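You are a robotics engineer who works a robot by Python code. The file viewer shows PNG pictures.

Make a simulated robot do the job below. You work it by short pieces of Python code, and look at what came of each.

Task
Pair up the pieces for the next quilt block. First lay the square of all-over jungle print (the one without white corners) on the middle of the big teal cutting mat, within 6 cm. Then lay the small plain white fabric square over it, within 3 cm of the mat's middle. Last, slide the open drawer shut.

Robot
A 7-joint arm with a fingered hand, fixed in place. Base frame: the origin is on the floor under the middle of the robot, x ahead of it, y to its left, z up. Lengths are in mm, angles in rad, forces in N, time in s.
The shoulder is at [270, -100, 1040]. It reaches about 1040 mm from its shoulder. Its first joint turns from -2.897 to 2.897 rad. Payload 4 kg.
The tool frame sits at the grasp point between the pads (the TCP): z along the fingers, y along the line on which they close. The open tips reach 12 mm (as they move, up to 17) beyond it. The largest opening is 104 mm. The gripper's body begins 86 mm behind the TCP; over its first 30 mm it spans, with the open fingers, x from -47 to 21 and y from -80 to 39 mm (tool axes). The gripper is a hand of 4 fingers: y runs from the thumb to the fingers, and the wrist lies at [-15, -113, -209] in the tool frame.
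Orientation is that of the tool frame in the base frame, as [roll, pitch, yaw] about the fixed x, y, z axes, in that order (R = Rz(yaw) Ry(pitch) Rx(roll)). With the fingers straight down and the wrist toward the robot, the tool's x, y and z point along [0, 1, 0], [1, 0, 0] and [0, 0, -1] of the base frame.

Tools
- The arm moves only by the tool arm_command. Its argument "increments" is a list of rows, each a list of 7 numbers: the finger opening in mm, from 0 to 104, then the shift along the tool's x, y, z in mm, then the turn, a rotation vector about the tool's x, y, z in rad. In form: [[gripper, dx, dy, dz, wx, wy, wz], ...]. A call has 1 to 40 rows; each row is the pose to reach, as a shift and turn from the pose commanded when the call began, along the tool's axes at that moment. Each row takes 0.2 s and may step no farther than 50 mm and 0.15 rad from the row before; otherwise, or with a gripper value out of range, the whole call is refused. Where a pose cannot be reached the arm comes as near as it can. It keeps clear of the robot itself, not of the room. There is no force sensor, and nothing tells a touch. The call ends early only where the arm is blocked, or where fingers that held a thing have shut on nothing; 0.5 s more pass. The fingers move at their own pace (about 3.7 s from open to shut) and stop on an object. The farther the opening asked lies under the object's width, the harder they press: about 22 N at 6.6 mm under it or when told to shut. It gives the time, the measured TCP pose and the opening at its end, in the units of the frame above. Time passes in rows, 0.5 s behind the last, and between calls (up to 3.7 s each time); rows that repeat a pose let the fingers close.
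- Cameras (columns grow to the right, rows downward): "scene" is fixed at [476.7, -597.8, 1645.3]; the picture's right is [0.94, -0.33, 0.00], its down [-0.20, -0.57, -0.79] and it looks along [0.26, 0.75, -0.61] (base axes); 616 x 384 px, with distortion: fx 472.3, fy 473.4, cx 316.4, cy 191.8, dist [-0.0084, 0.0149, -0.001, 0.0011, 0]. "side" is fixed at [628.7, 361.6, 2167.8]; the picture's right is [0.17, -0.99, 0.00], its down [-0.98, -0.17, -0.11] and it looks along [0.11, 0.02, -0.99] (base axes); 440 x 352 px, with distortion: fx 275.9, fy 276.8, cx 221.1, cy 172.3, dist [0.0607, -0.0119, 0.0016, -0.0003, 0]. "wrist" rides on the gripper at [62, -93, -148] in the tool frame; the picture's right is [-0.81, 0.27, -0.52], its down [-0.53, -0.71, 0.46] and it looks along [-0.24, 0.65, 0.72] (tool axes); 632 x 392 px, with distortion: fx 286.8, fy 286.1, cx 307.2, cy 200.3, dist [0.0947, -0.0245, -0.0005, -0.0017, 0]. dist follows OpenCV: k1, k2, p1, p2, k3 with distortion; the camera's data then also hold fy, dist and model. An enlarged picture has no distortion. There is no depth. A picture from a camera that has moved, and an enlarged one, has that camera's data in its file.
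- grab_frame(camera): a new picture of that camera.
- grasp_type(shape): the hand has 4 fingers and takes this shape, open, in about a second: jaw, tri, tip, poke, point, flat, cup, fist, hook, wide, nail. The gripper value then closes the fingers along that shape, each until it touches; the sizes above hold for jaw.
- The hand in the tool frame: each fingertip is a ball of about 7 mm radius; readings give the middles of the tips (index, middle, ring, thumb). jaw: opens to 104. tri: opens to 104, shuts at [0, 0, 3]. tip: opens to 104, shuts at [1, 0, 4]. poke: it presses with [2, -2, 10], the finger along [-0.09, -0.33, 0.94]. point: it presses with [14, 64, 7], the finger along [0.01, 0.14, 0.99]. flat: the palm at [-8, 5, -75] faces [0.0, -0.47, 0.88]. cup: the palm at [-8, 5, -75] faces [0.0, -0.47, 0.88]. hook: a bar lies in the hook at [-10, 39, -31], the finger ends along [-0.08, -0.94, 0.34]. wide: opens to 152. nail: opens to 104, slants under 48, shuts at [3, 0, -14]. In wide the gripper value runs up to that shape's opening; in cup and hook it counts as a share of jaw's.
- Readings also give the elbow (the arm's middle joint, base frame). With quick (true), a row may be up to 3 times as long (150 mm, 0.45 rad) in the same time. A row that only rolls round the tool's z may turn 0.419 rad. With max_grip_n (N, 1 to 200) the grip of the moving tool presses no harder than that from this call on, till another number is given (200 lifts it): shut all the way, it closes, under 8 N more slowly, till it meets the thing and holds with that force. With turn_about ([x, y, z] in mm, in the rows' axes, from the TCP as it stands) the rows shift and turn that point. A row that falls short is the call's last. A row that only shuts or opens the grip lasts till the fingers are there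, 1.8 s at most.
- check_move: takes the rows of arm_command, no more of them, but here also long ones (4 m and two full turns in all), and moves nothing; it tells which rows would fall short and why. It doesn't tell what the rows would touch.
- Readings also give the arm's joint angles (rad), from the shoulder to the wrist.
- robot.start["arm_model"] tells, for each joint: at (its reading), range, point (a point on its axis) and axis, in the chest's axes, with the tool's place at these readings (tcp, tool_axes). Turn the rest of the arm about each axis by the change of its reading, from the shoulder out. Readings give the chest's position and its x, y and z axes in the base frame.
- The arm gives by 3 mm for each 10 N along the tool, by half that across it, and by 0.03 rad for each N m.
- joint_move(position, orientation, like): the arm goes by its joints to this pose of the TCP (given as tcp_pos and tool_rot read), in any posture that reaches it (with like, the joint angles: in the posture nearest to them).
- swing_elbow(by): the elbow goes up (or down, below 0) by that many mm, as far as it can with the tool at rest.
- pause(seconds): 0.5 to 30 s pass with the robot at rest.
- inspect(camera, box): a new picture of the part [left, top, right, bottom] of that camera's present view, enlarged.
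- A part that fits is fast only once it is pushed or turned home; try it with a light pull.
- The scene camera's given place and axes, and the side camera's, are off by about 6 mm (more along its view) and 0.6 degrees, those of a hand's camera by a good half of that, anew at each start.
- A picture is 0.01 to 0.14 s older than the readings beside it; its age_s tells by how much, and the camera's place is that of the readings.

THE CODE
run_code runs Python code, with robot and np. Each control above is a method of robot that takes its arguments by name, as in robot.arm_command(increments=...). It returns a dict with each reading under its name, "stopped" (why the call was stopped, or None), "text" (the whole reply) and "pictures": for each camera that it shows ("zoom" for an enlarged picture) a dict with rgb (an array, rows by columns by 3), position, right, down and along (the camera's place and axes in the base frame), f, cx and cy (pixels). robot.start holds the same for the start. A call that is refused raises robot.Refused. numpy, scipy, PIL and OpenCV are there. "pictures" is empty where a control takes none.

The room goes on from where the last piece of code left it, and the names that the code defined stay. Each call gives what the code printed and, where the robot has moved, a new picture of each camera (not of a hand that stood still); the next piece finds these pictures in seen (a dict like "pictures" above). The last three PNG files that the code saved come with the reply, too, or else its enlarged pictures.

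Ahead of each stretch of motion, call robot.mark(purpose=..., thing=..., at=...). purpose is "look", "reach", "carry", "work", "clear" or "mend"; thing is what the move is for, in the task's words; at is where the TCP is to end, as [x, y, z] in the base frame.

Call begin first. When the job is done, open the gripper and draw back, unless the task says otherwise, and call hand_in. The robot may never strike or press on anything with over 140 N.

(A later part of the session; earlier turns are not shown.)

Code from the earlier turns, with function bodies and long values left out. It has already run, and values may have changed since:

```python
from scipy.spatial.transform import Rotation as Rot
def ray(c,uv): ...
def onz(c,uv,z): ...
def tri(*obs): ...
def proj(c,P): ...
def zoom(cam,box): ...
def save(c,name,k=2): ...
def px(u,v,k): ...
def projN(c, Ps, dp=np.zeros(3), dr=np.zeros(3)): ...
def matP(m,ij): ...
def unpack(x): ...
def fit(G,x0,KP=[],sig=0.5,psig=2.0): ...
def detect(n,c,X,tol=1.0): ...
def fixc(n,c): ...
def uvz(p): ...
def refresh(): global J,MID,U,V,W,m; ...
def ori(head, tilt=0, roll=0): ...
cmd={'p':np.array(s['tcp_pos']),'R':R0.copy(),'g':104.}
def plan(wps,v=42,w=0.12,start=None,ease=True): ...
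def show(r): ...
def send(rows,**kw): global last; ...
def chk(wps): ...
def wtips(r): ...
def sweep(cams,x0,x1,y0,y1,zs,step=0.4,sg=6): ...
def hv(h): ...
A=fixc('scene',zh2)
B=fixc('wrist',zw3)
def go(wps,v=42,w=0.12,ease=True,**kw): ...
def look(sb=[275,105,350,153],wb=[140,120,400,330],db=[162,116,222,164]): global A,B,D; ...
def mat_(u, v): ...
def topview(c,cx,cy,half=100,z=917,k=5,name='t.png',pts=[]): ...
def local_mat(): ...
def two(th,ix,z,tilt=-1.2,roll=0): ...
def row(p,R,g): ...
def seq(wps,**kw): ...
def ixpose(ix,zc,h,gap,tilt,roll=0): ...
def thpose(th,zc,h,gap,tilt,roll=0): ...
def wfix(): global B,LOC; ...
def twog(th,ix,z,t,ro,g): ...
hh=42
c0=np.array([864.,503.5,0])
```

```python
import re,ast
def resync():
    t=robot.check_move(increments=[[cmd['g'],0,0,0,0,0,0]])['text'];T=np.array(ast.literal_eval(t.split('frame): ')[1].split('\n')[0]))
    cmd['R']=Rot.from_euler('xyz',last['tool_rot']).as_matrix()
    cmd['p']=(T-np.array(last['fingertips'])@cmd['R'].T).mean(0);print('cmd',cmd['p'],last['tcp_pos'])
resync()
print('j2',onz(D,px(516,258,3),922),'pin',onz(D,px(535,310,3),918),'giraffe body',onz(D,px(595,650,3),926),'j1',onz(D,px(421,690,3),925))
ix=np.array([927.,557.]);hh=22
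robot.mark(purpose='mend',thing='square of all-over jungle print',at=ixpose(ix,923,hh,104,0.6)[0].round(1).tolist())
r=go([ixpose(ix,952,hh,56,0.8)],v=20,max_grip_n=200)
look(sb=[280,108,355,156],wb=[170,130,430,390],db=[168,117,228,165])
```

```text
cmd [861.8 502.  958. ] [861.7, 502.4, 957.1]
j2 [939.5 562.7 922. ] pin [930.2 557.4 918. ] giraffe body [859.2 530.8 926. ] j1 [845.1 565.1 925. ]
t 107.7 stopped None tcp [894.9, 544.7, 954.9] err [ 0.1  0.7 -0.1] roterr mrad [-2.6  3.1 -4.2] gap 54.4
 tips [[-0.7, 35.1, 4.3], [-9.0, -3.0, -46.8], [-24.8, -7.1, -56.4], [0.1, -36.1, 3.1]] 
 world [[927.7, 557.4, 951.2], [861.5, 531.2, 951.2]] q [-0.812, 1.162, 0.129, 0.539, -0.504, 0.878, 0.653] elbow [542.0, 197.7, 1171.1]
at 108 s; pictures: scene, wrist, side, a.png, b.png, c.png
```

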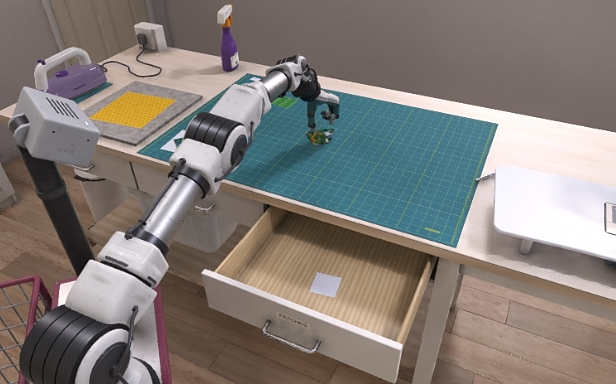

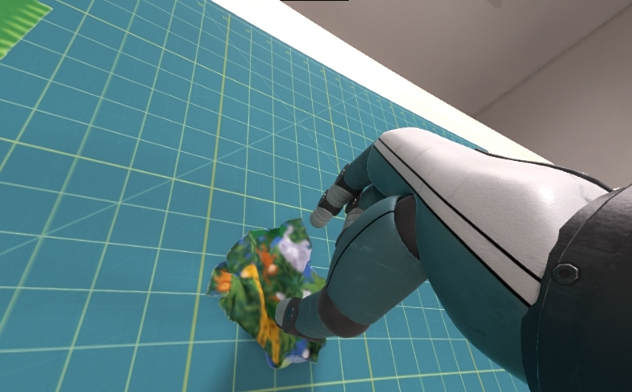

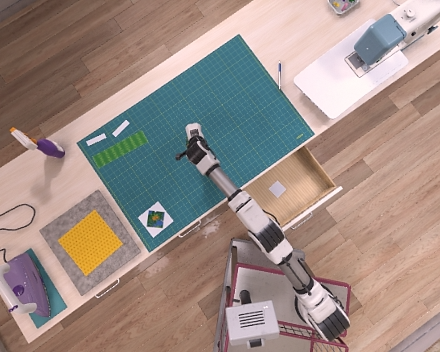

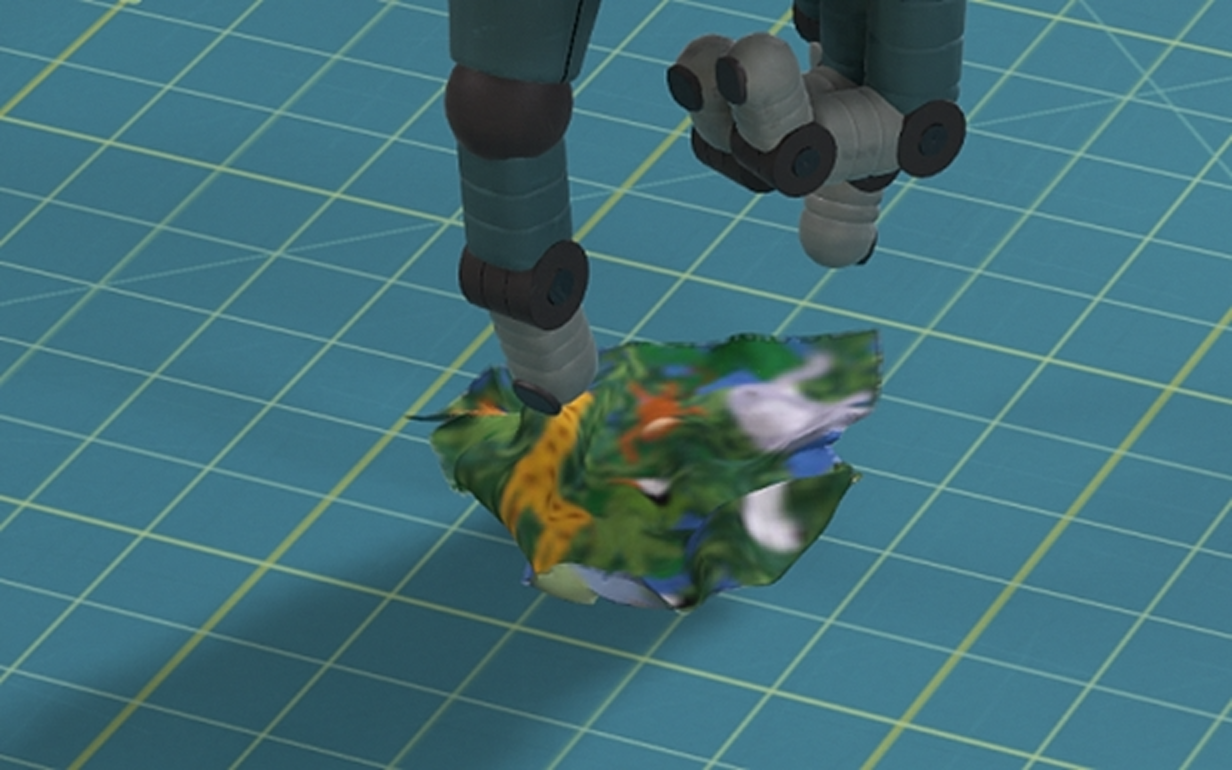

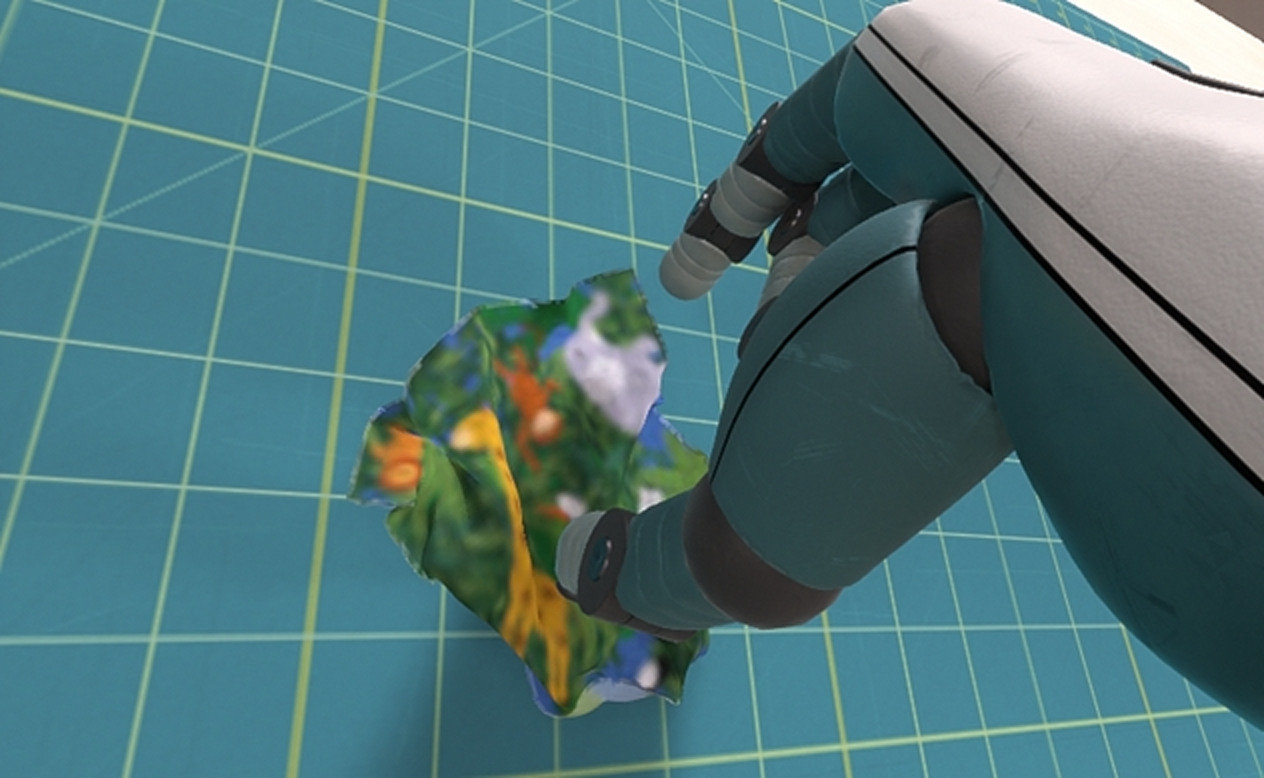

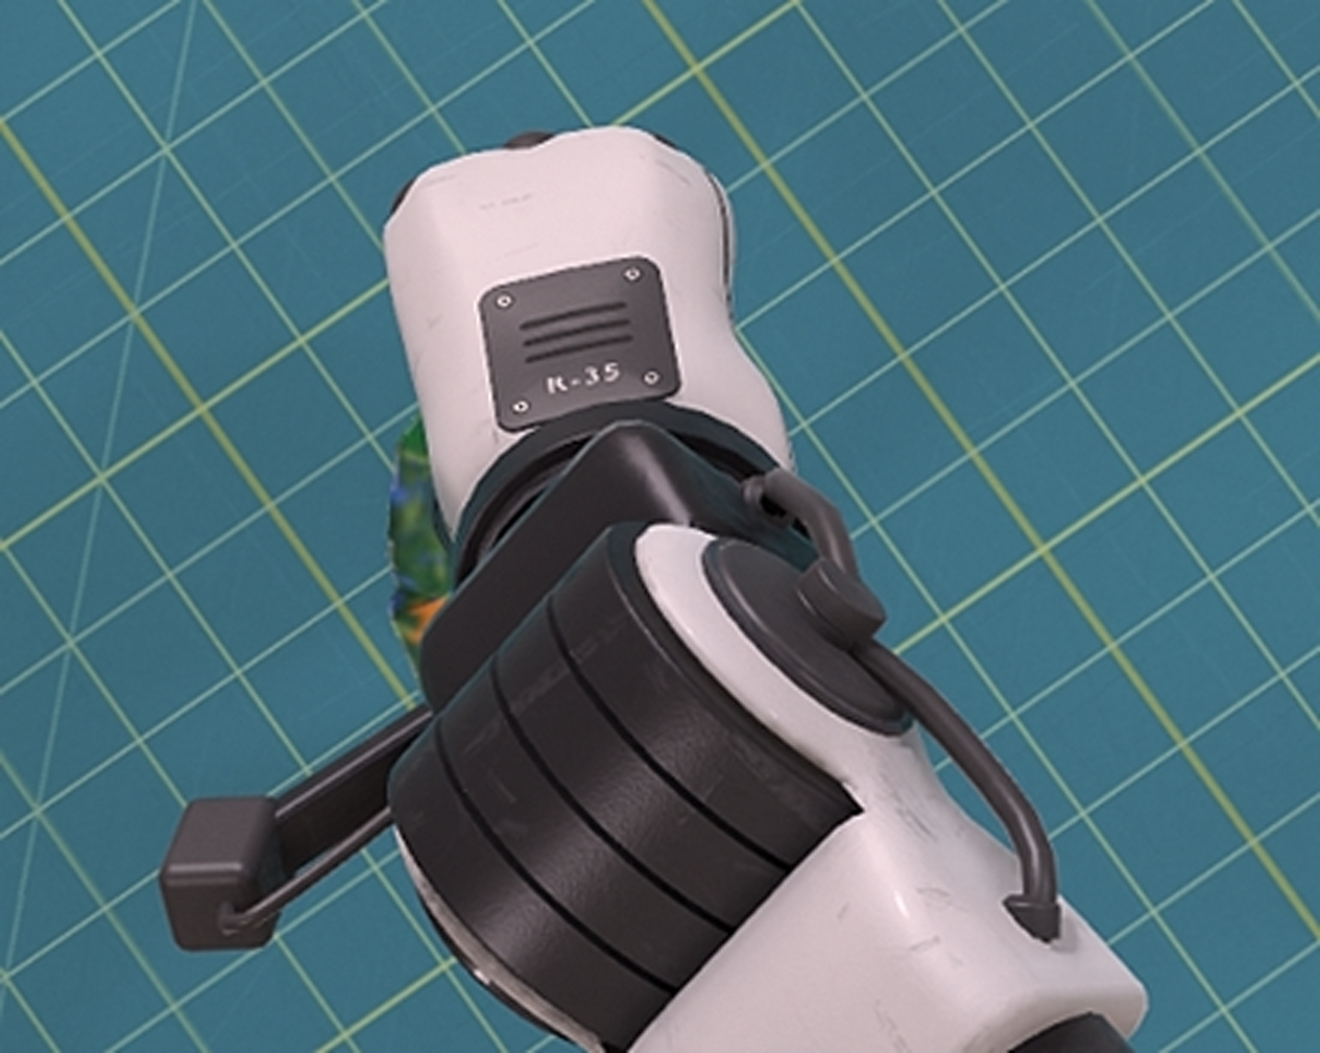

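```python
r=seq([ixpose(ix,z,hh,56,0.6) for z in (943,933,925,919)])
print('---')
r=seq([ixpose(ix,919-.06*k,hh,56+3.5*k,0.6-.03*k) for k in range(1,8)])
look(sb=[275,112,350,160],wb=[170,130,430,390],db=[168,117,228,165])
```

```text
t 109.0 stopped None tcp [894.5, 543.5, 928.6] err [-0.3 -0.5  6.5] roterr mrad [ 0.9  4.  -4.2] gap 54.6
 tips [[-0.7, 35.1, 4.3], [-9.0, -3.0, -46.8], [-24.8, -7.1, -56.4], [0.1, -36.1, 3.1]] 
 world [[927.3, 556.2, 924.6], [861.1, 530.0, 925.2]] q [-0.812, 1.18, 0.119, 0.572, -0.506, 0.836, 0.674] elbow [544.4, 198.0, 1165.4]
---
t 111.0 stopped None tcp [882.7, 538.7, 926.1] err [-0.7 -0.7  4.3] roterr mrad [ 7.4  2.  -1.2] gap 80.5
 tips [[0.0, 49.7, 2.6], [-9.0, -3.0, -46.8], [-24.8, -7.1, -56.4], [0.3, -53.1, 1.6]] 
 world [[928.8, 557.4, 923.5], [833.4, 519.0, 924.5]] q [-0.813, 1.129, 0.108, 0.675, -0.51, 0.794, 0.705] elbow [541.0, 191.4, 1187.3]
at 112 s; pictures: scene, wrist, side, a.png, b.png, c.png
```

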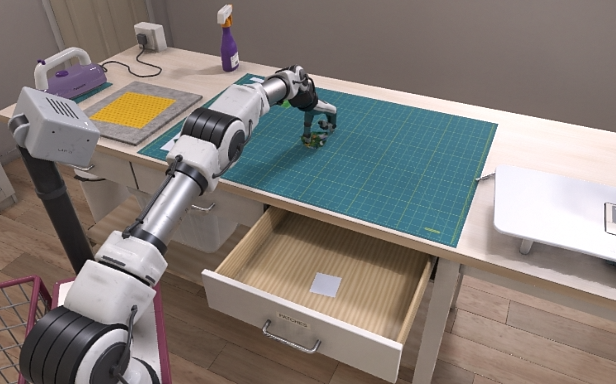

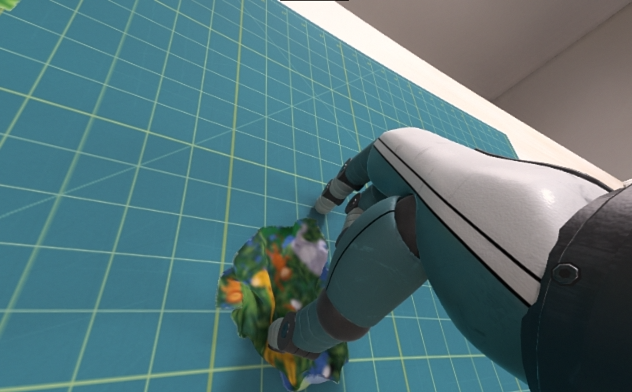

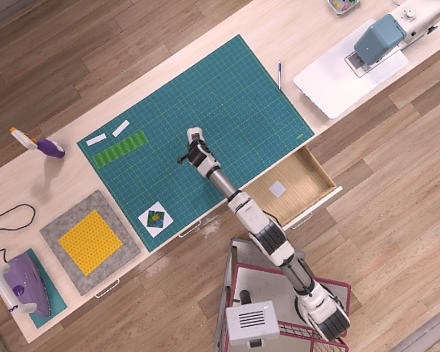

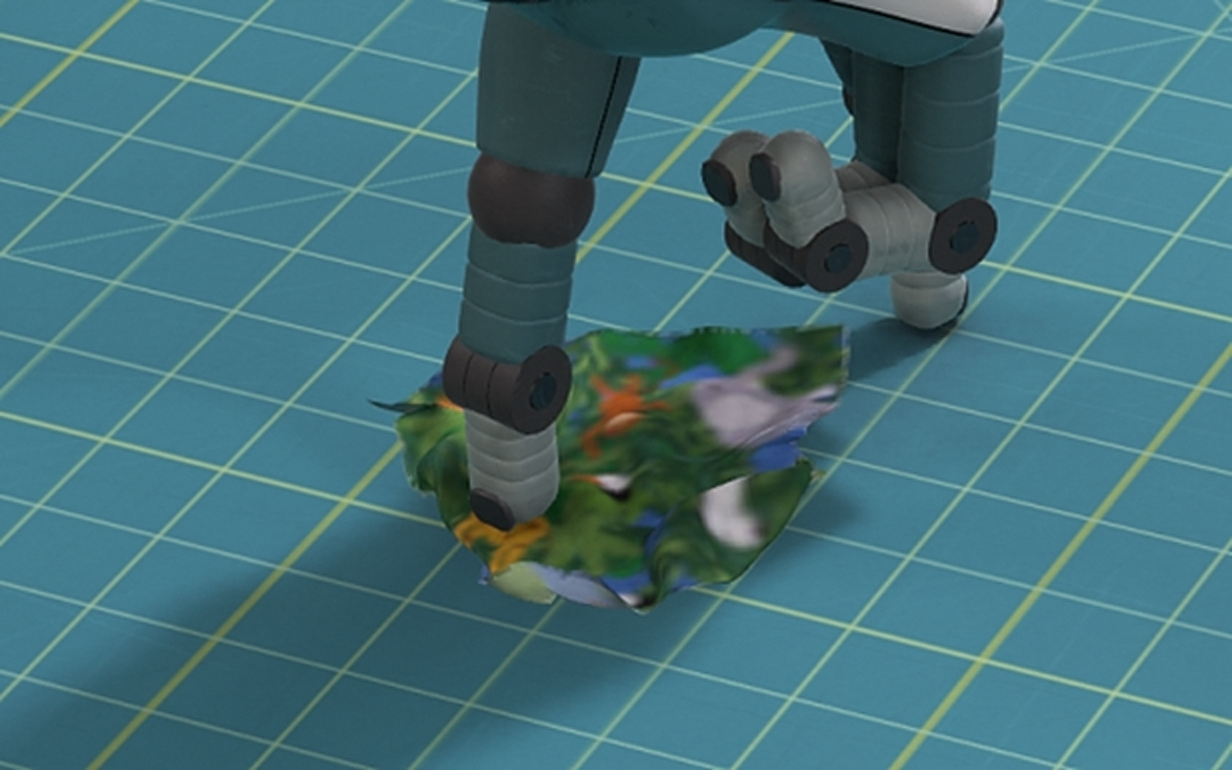

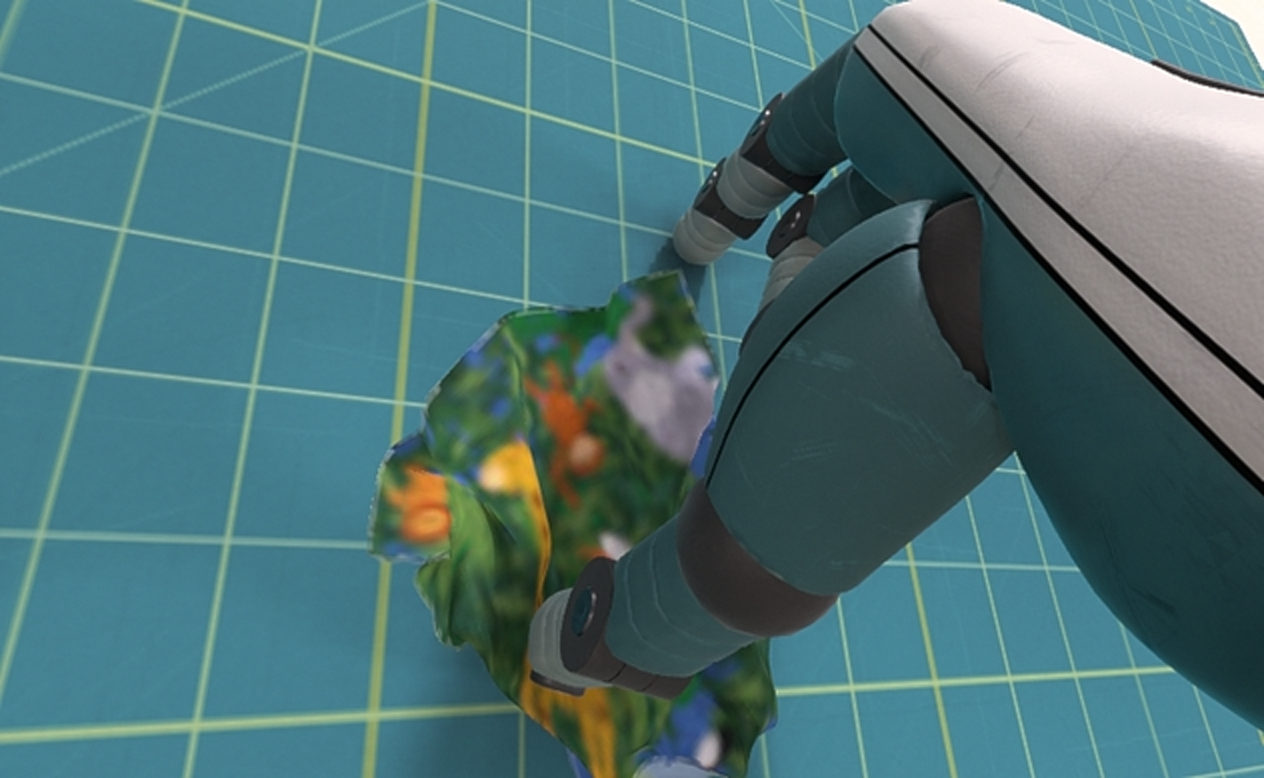

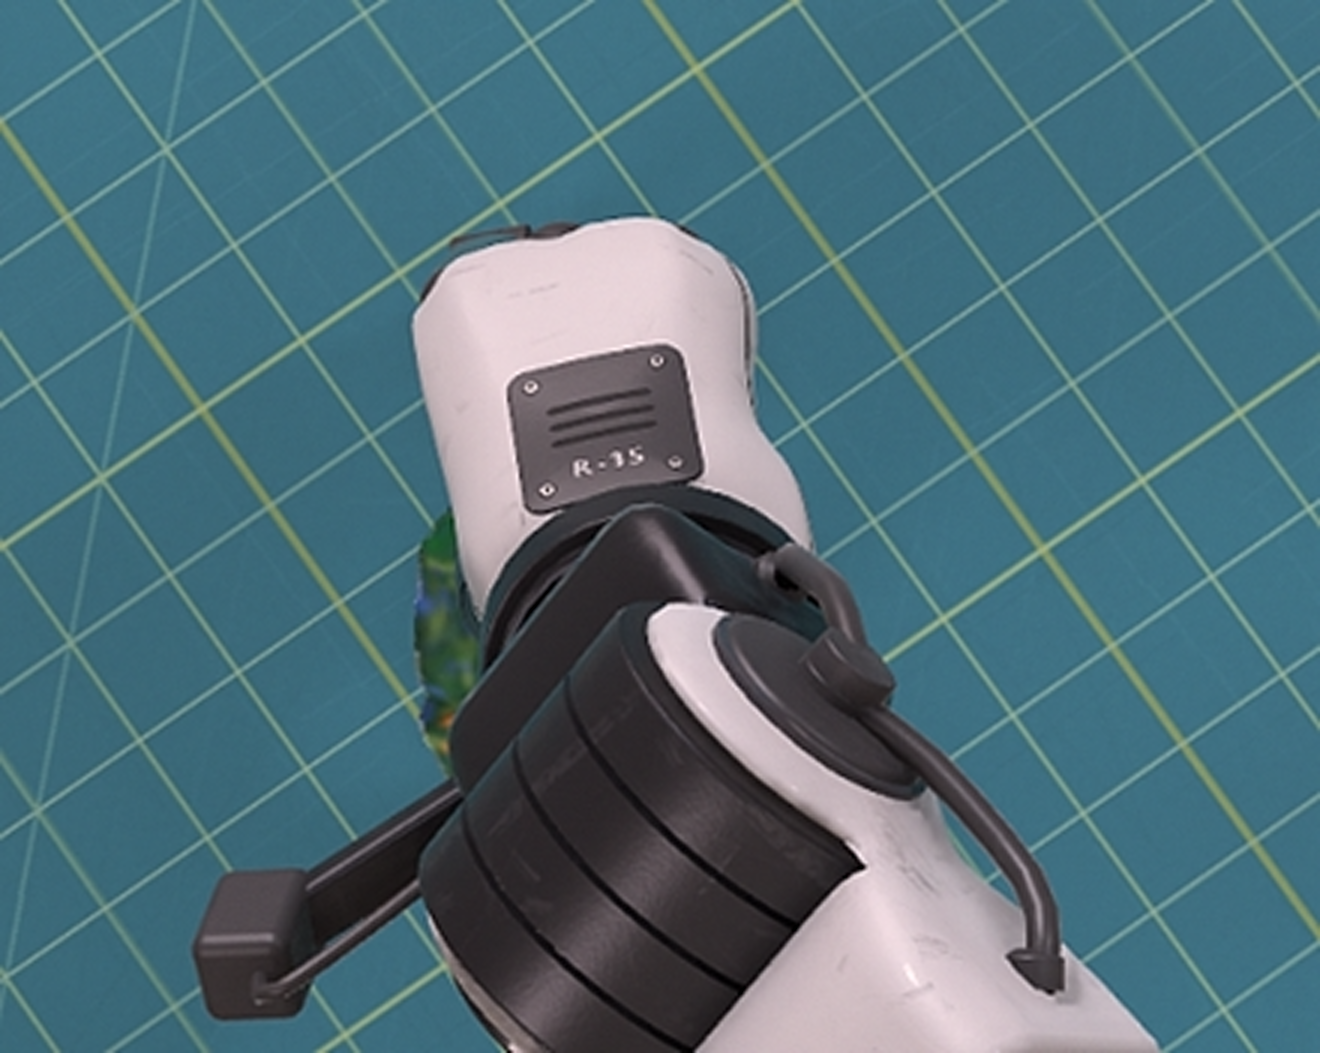

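```python
th0=wtips(last)[3][:2];g=cmd['g']
p0=cmd['p'].copy();d=hv(160)
robot.mark(purpose='mend',thing='square of all-over jungle print',at=[808,535,956])
wp=[(p0+d*s_+[0,0,z],ori(hh,t),g) for s_,z,t in ((2,.8,1.0),(8,1.6,1.8),(16,2,2),(25,2,2),(34,2,2),(41,2,2),(45,2,2),(45,14,2),(45,30,2))]
rows=[row(*w) for w in wp]
st={'p':wp[-1][0],'R':wp[-1][1],'g':g}
def chain(st,wps,**kw):
    return [(st['p']+st['R']@np.array(q[1:4]),st['R']@Rot.from_rotvec(q[4:]).as_matrix(),q[0]) for q in plan(wps,start=st,**kw)]
wp+=chain(st,[(np.array([808,535,958.]),ori(100,0.4),62)],v=25,w=.14)
r=seq(wp)
look(sb=[255,112,330,160],wb=[170,130,430,390],db=[165,135,225,183])
```

```text
t 117.5 stopped None tcp [809.1, 535.4, 957.2] err [ 1.1  0.4 -0.8] roterr mrad [-3.6 -2.  -0.1] gap 64.4
 tips [[0.9, 37.7, 4.0], [-9.0, -3.0, -46.8], [-24.8, -7.1, -56.4], [-0.5, -39.3, 2.9]] 
 world [[801.7, 572.4, 953.6], [816.4, 496.8, 953.9]] q [-0.497, 1.22, 0.937, 0.639, -0.367, 1.054, -0.894] elbow [609.8, 120.6, 1162.4]
at 118 s; pictures: scene, wrist, side, a.png, b.png, c.png
```

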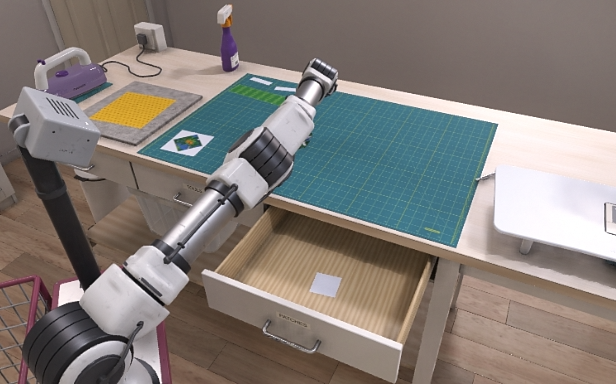

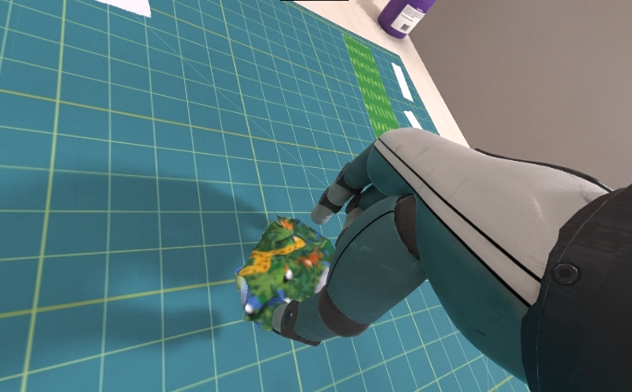

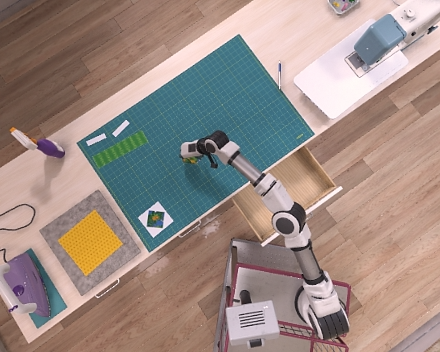

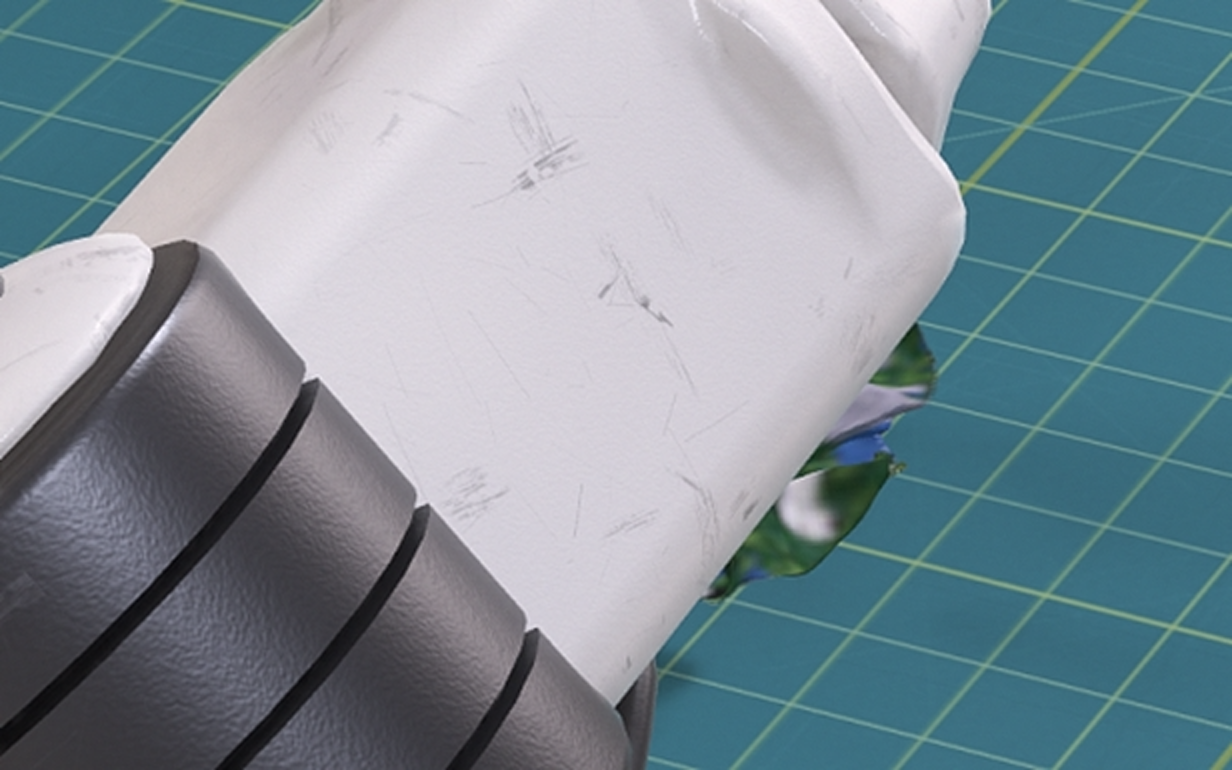

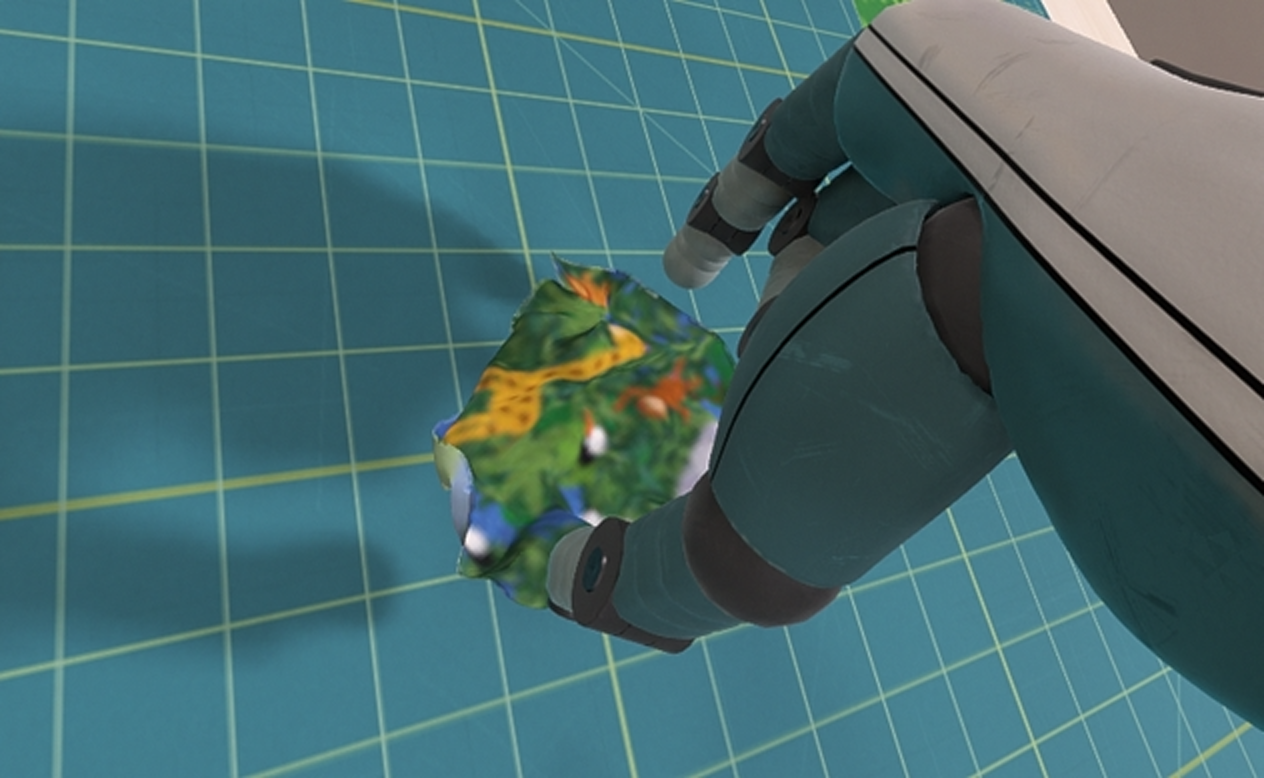

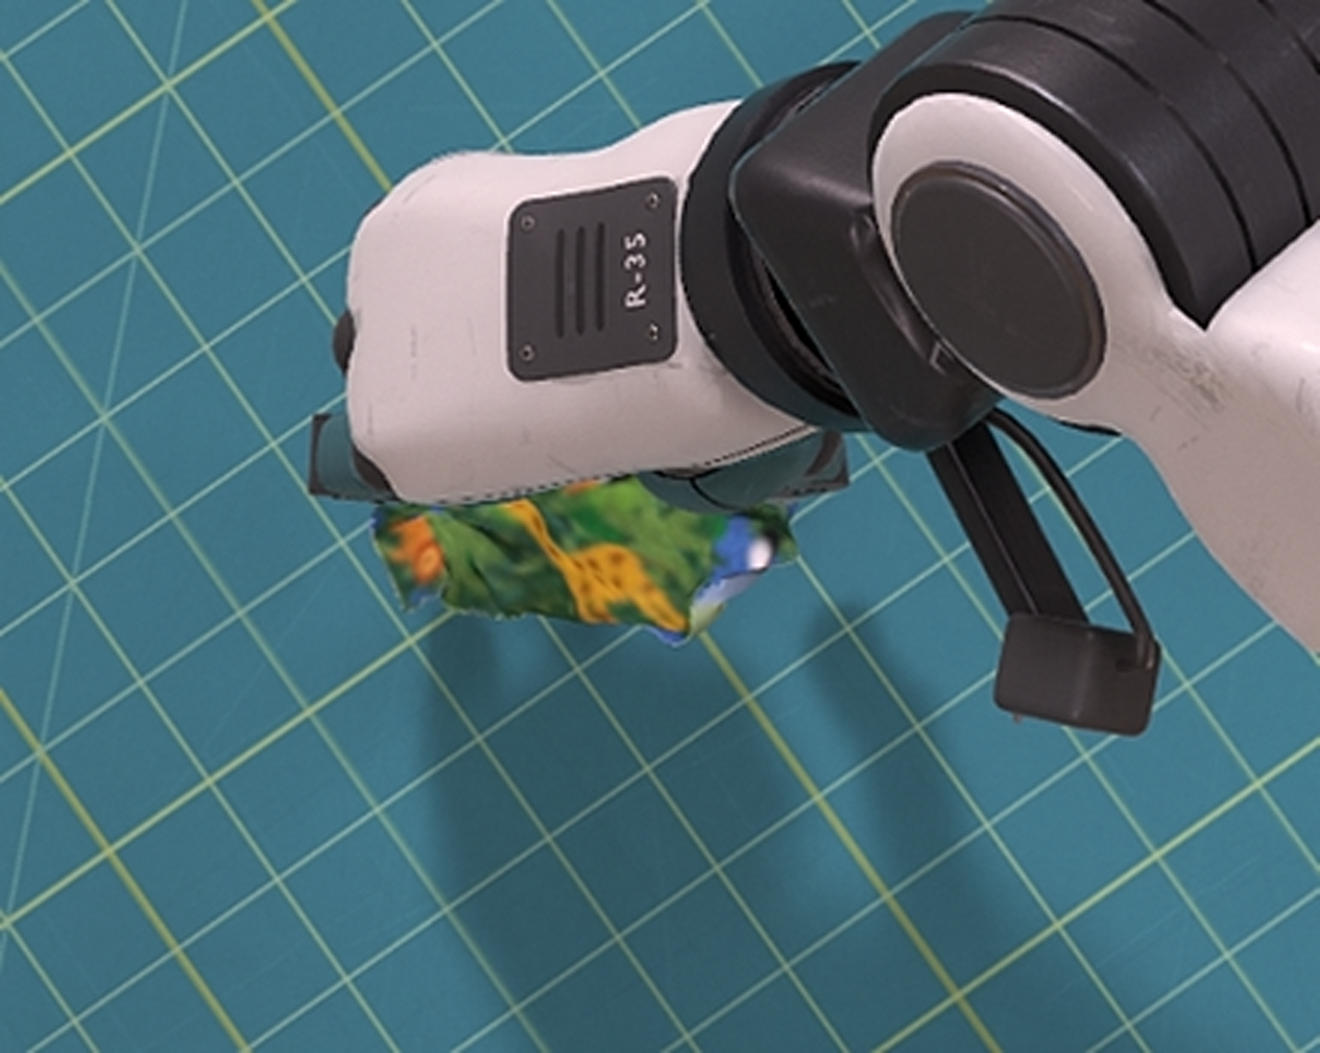

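```python
wfix()
print('lion',*tri((D,px(425,560,3)),(B,px(590,292,2))),'j1',*tri((D,px(406,611,3)),(B,px(553,253,2))),'toucan2',*tri((D,px(762,553,3)),(B,px(476,540,2))))
print('zebra head',onz(A,px(815,525,2),928),'ruck foot',onz(A,px(800,574,2),919))
topview(B,820,535,half=80,k=6,name='t.png',z=922)
```

```text
mat as the wrist sees it, offset [ 0.4  2.1 -0.4]
lion [790.1 567.9 923.1] [1.5, 1.5] j1 [777.6 570.  923. ] [0.2, 0.2] toucan2 [801.6 499.4 922.4] [0.2, 0.2]
zebra head [825.3 498.1 928. ] ruck foot [821.9 497.1 919. ]
at 118 s; pictures: t.png
```

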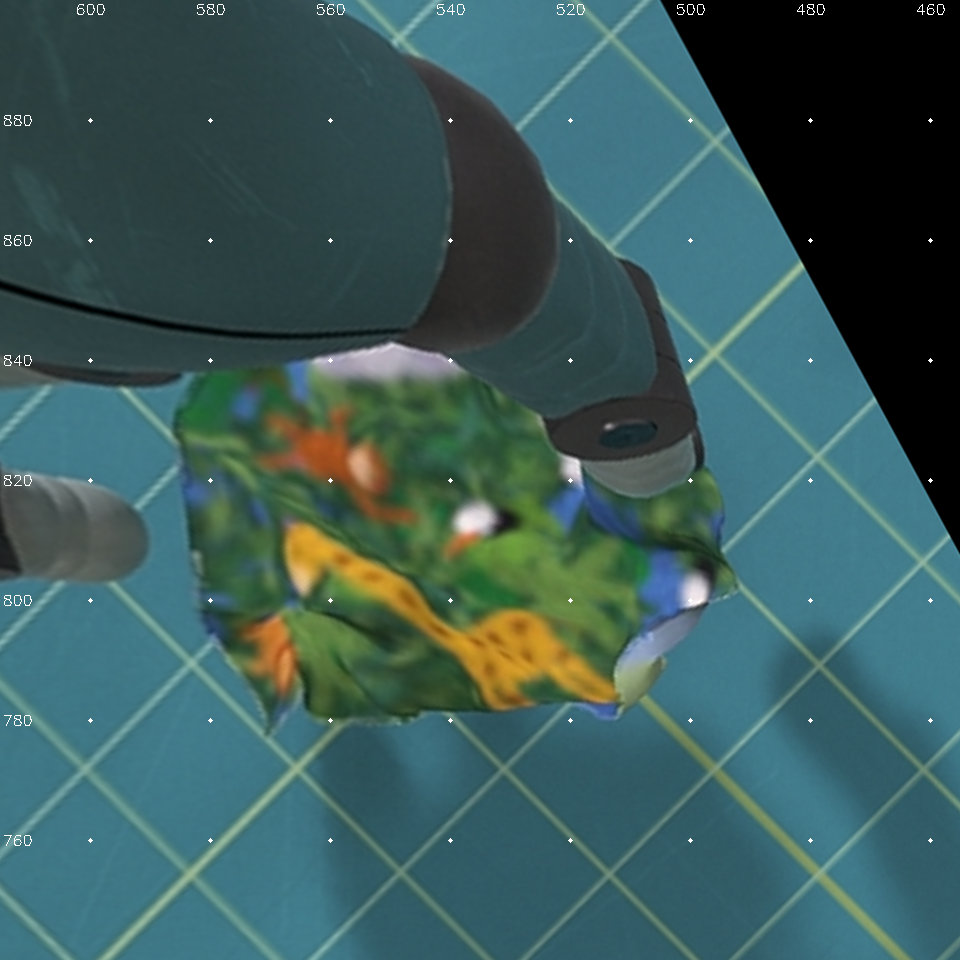

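```python
th=np.array((823.,506));ix=np.array((791.,569))
chk([two(th,ix,917,0.3,-8),two((832,488),(780,591),916,0.3,-8)])
robot.mark(purpose='mend',thing='square of all-over jungle print',at=two(th,ix,926)[0].round(1).tolist())
r=go([two(th,ix,948,0.3,-8)],v=10,w=.08)
r=seq([two(th,ix,z,0.3,-8) for z in (939,931,925,920.5,917.5)])
look(sb=[255,112,330,160],wb=[170,130,430,390],db=[165,135,225,183])
```

```text
every row is in reach
fingertips at the last pose, as now bent (base frame): [[789.0, 573.0, 912.0], [810.0, 537.0, 964.0], [824.0, 540.0, 975.0], [824.0, 505.0, 913.0]]
t 119.4 stopped None tcp [805.5, 539.5, 947.1] err [-1.5  2.  -0.9] roterr mrad [-0.8  2.6 -3.3] gap 57.3
 tips [[0.4, 34.5, 3.3], [-8.5, -3.8, -45.8], [-24.8, -7.1, -56.4], [0.4, -35.9, 2.7]] 
 world [[789.8, 570.2, 944.0], [821.8, 507.5, 944.2]] q [-0.513, 1.265, 0.997, 0.583, -0.382, 1.133, -1.23] elbow [612.3, 130.2, 1145.9]
t 120.6 stopped None tcp [805.4, 537.2, 928.5] err [-1.6 -0.3 11. ] roterr mrad [ 2.1 -1.4  2.6] gap 57.7
 tips [[-0.4, 36.2, 3.9], [-9.4, -3.3, -47.4], [-24.8, -7.1, -56.4], [-0.7, -37.5, 3.2]] 
 world [[789.9, 570.0, 924.8], [823.3, 504.2, 925.3]] q [-0.496, 1.274, 0.988, 0.632, -0.382, 1.084, -1.232] elbow [616.1, 126.0, 1142.0]
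at 121 s; pictures: scene, wrist, side, a.png, b.png, c.png
```

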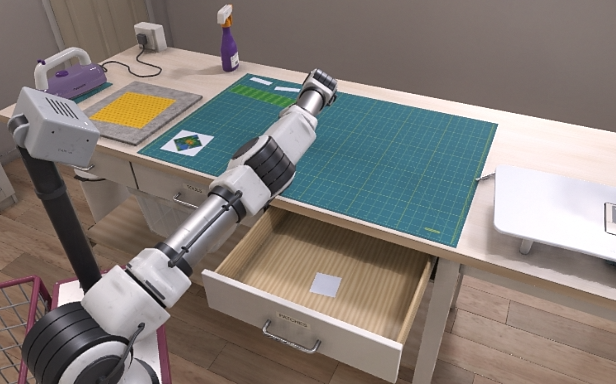

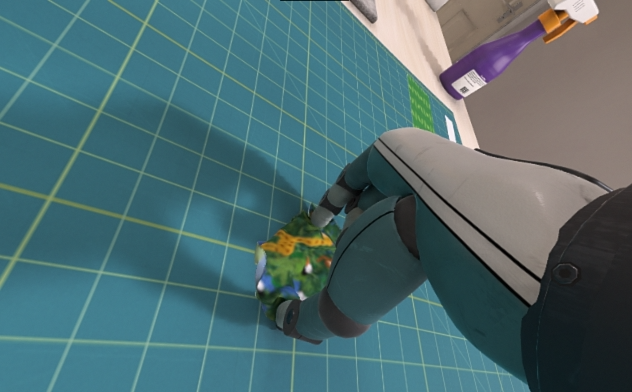

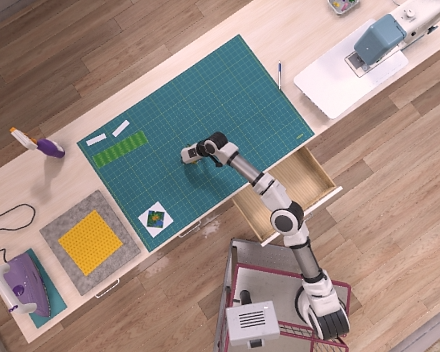

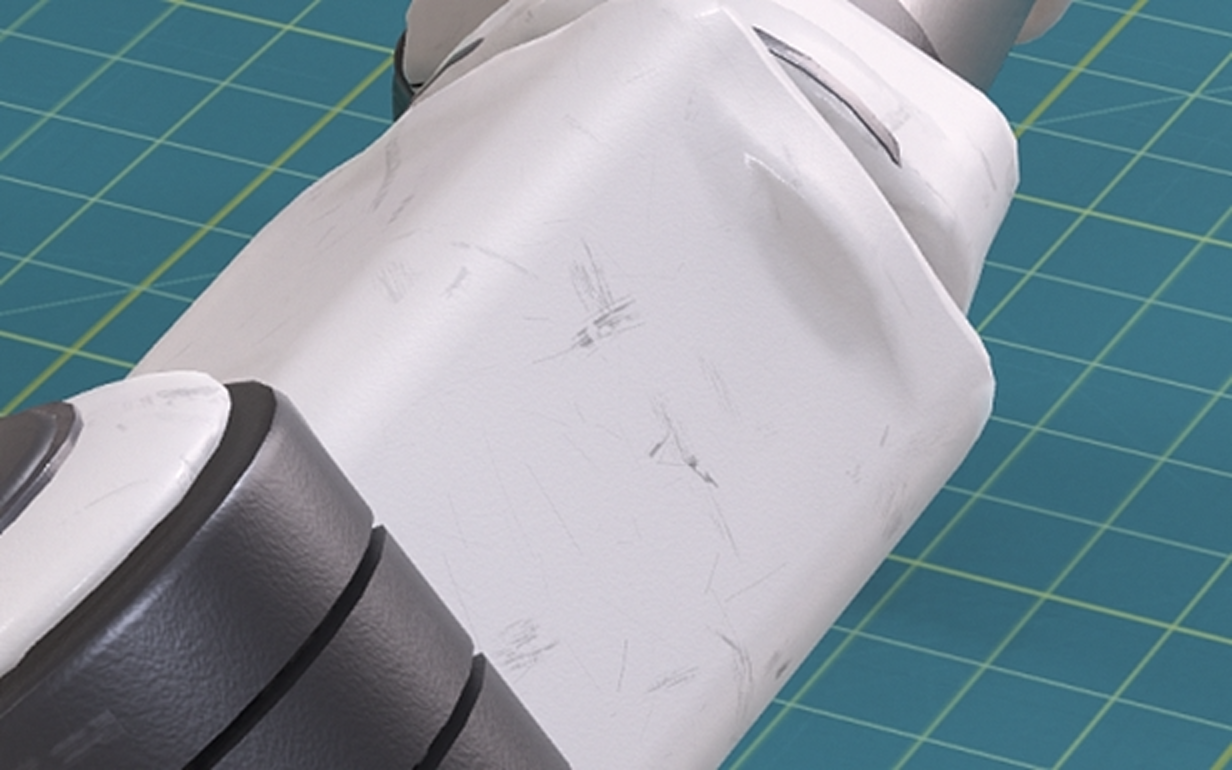

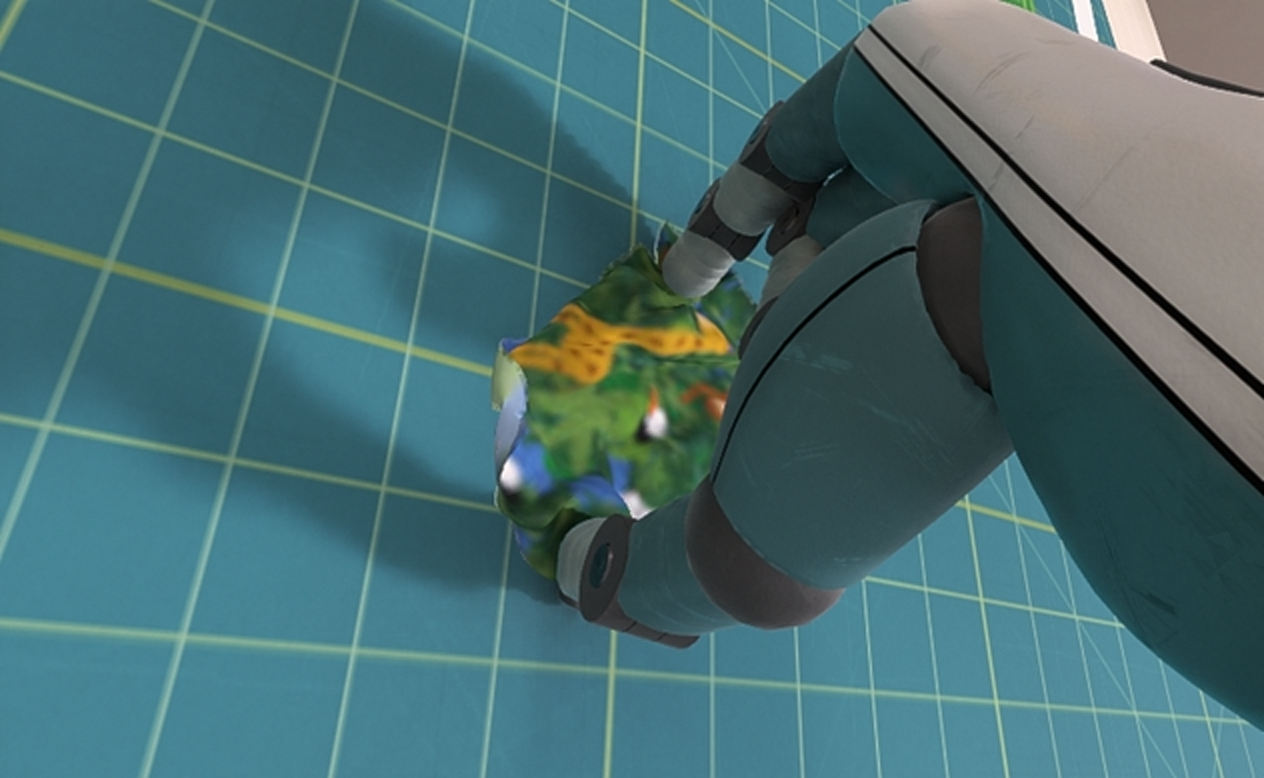

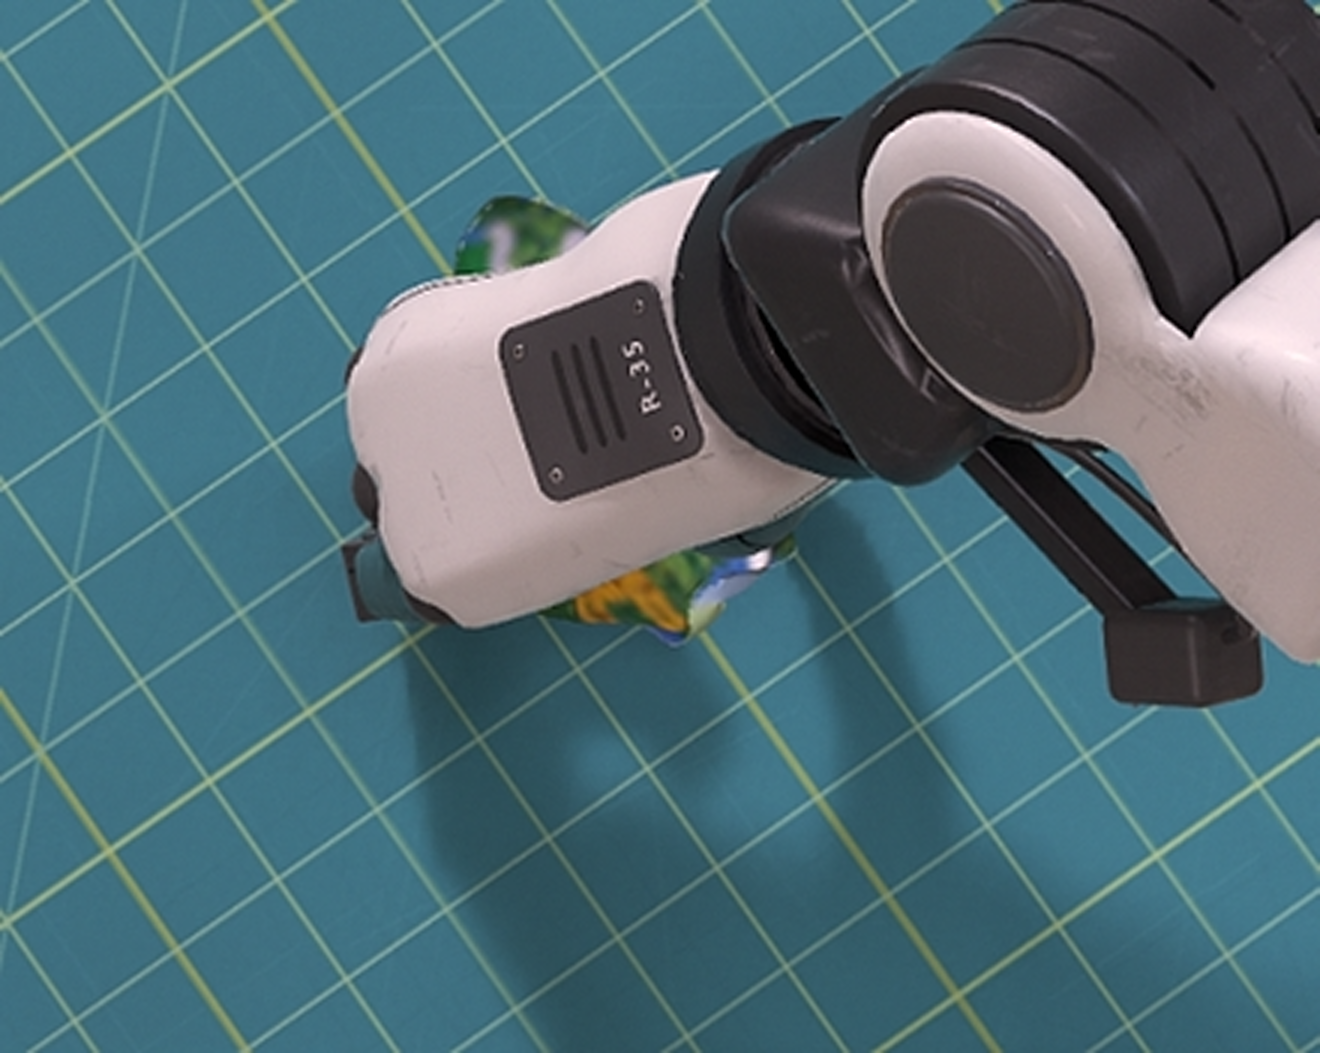

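```python
u=(ix-th)/np.linalg.norm(ix-th)
r=seq([two(th-u*2*k,ix+u*2*k,919.5,0.2,-8) for k in range(1,6)])
look(sb=[255,112,330,160],wb=[170,130,430,390],db=[165,135,225,183])
```

```text
t 122.7 stopped None tcp [808.7, 534.1, 928.7] err [ 1.7 -3.4  9.2] roterr mrad [ 3.1 -1.4  0.9] gap 48.6
 tips [[1.6, 23.6, 2.9], [-9.8, -2.8, -52.5], [-25.1, -7.0, -60.0], [-2.3, -35.3, 2.0]] 
 world [[797.0, 554.6, 925.6], [826.9, 503.8, 927.0]] q [-0.497, 1.276, 0.986, 0.623, -0.384, 1.091, -1.234] elbow [614.8, 125.6, 1144.3]
at 123 s; pictures: scene, wrist, side, a.png, b.png, c.png
```

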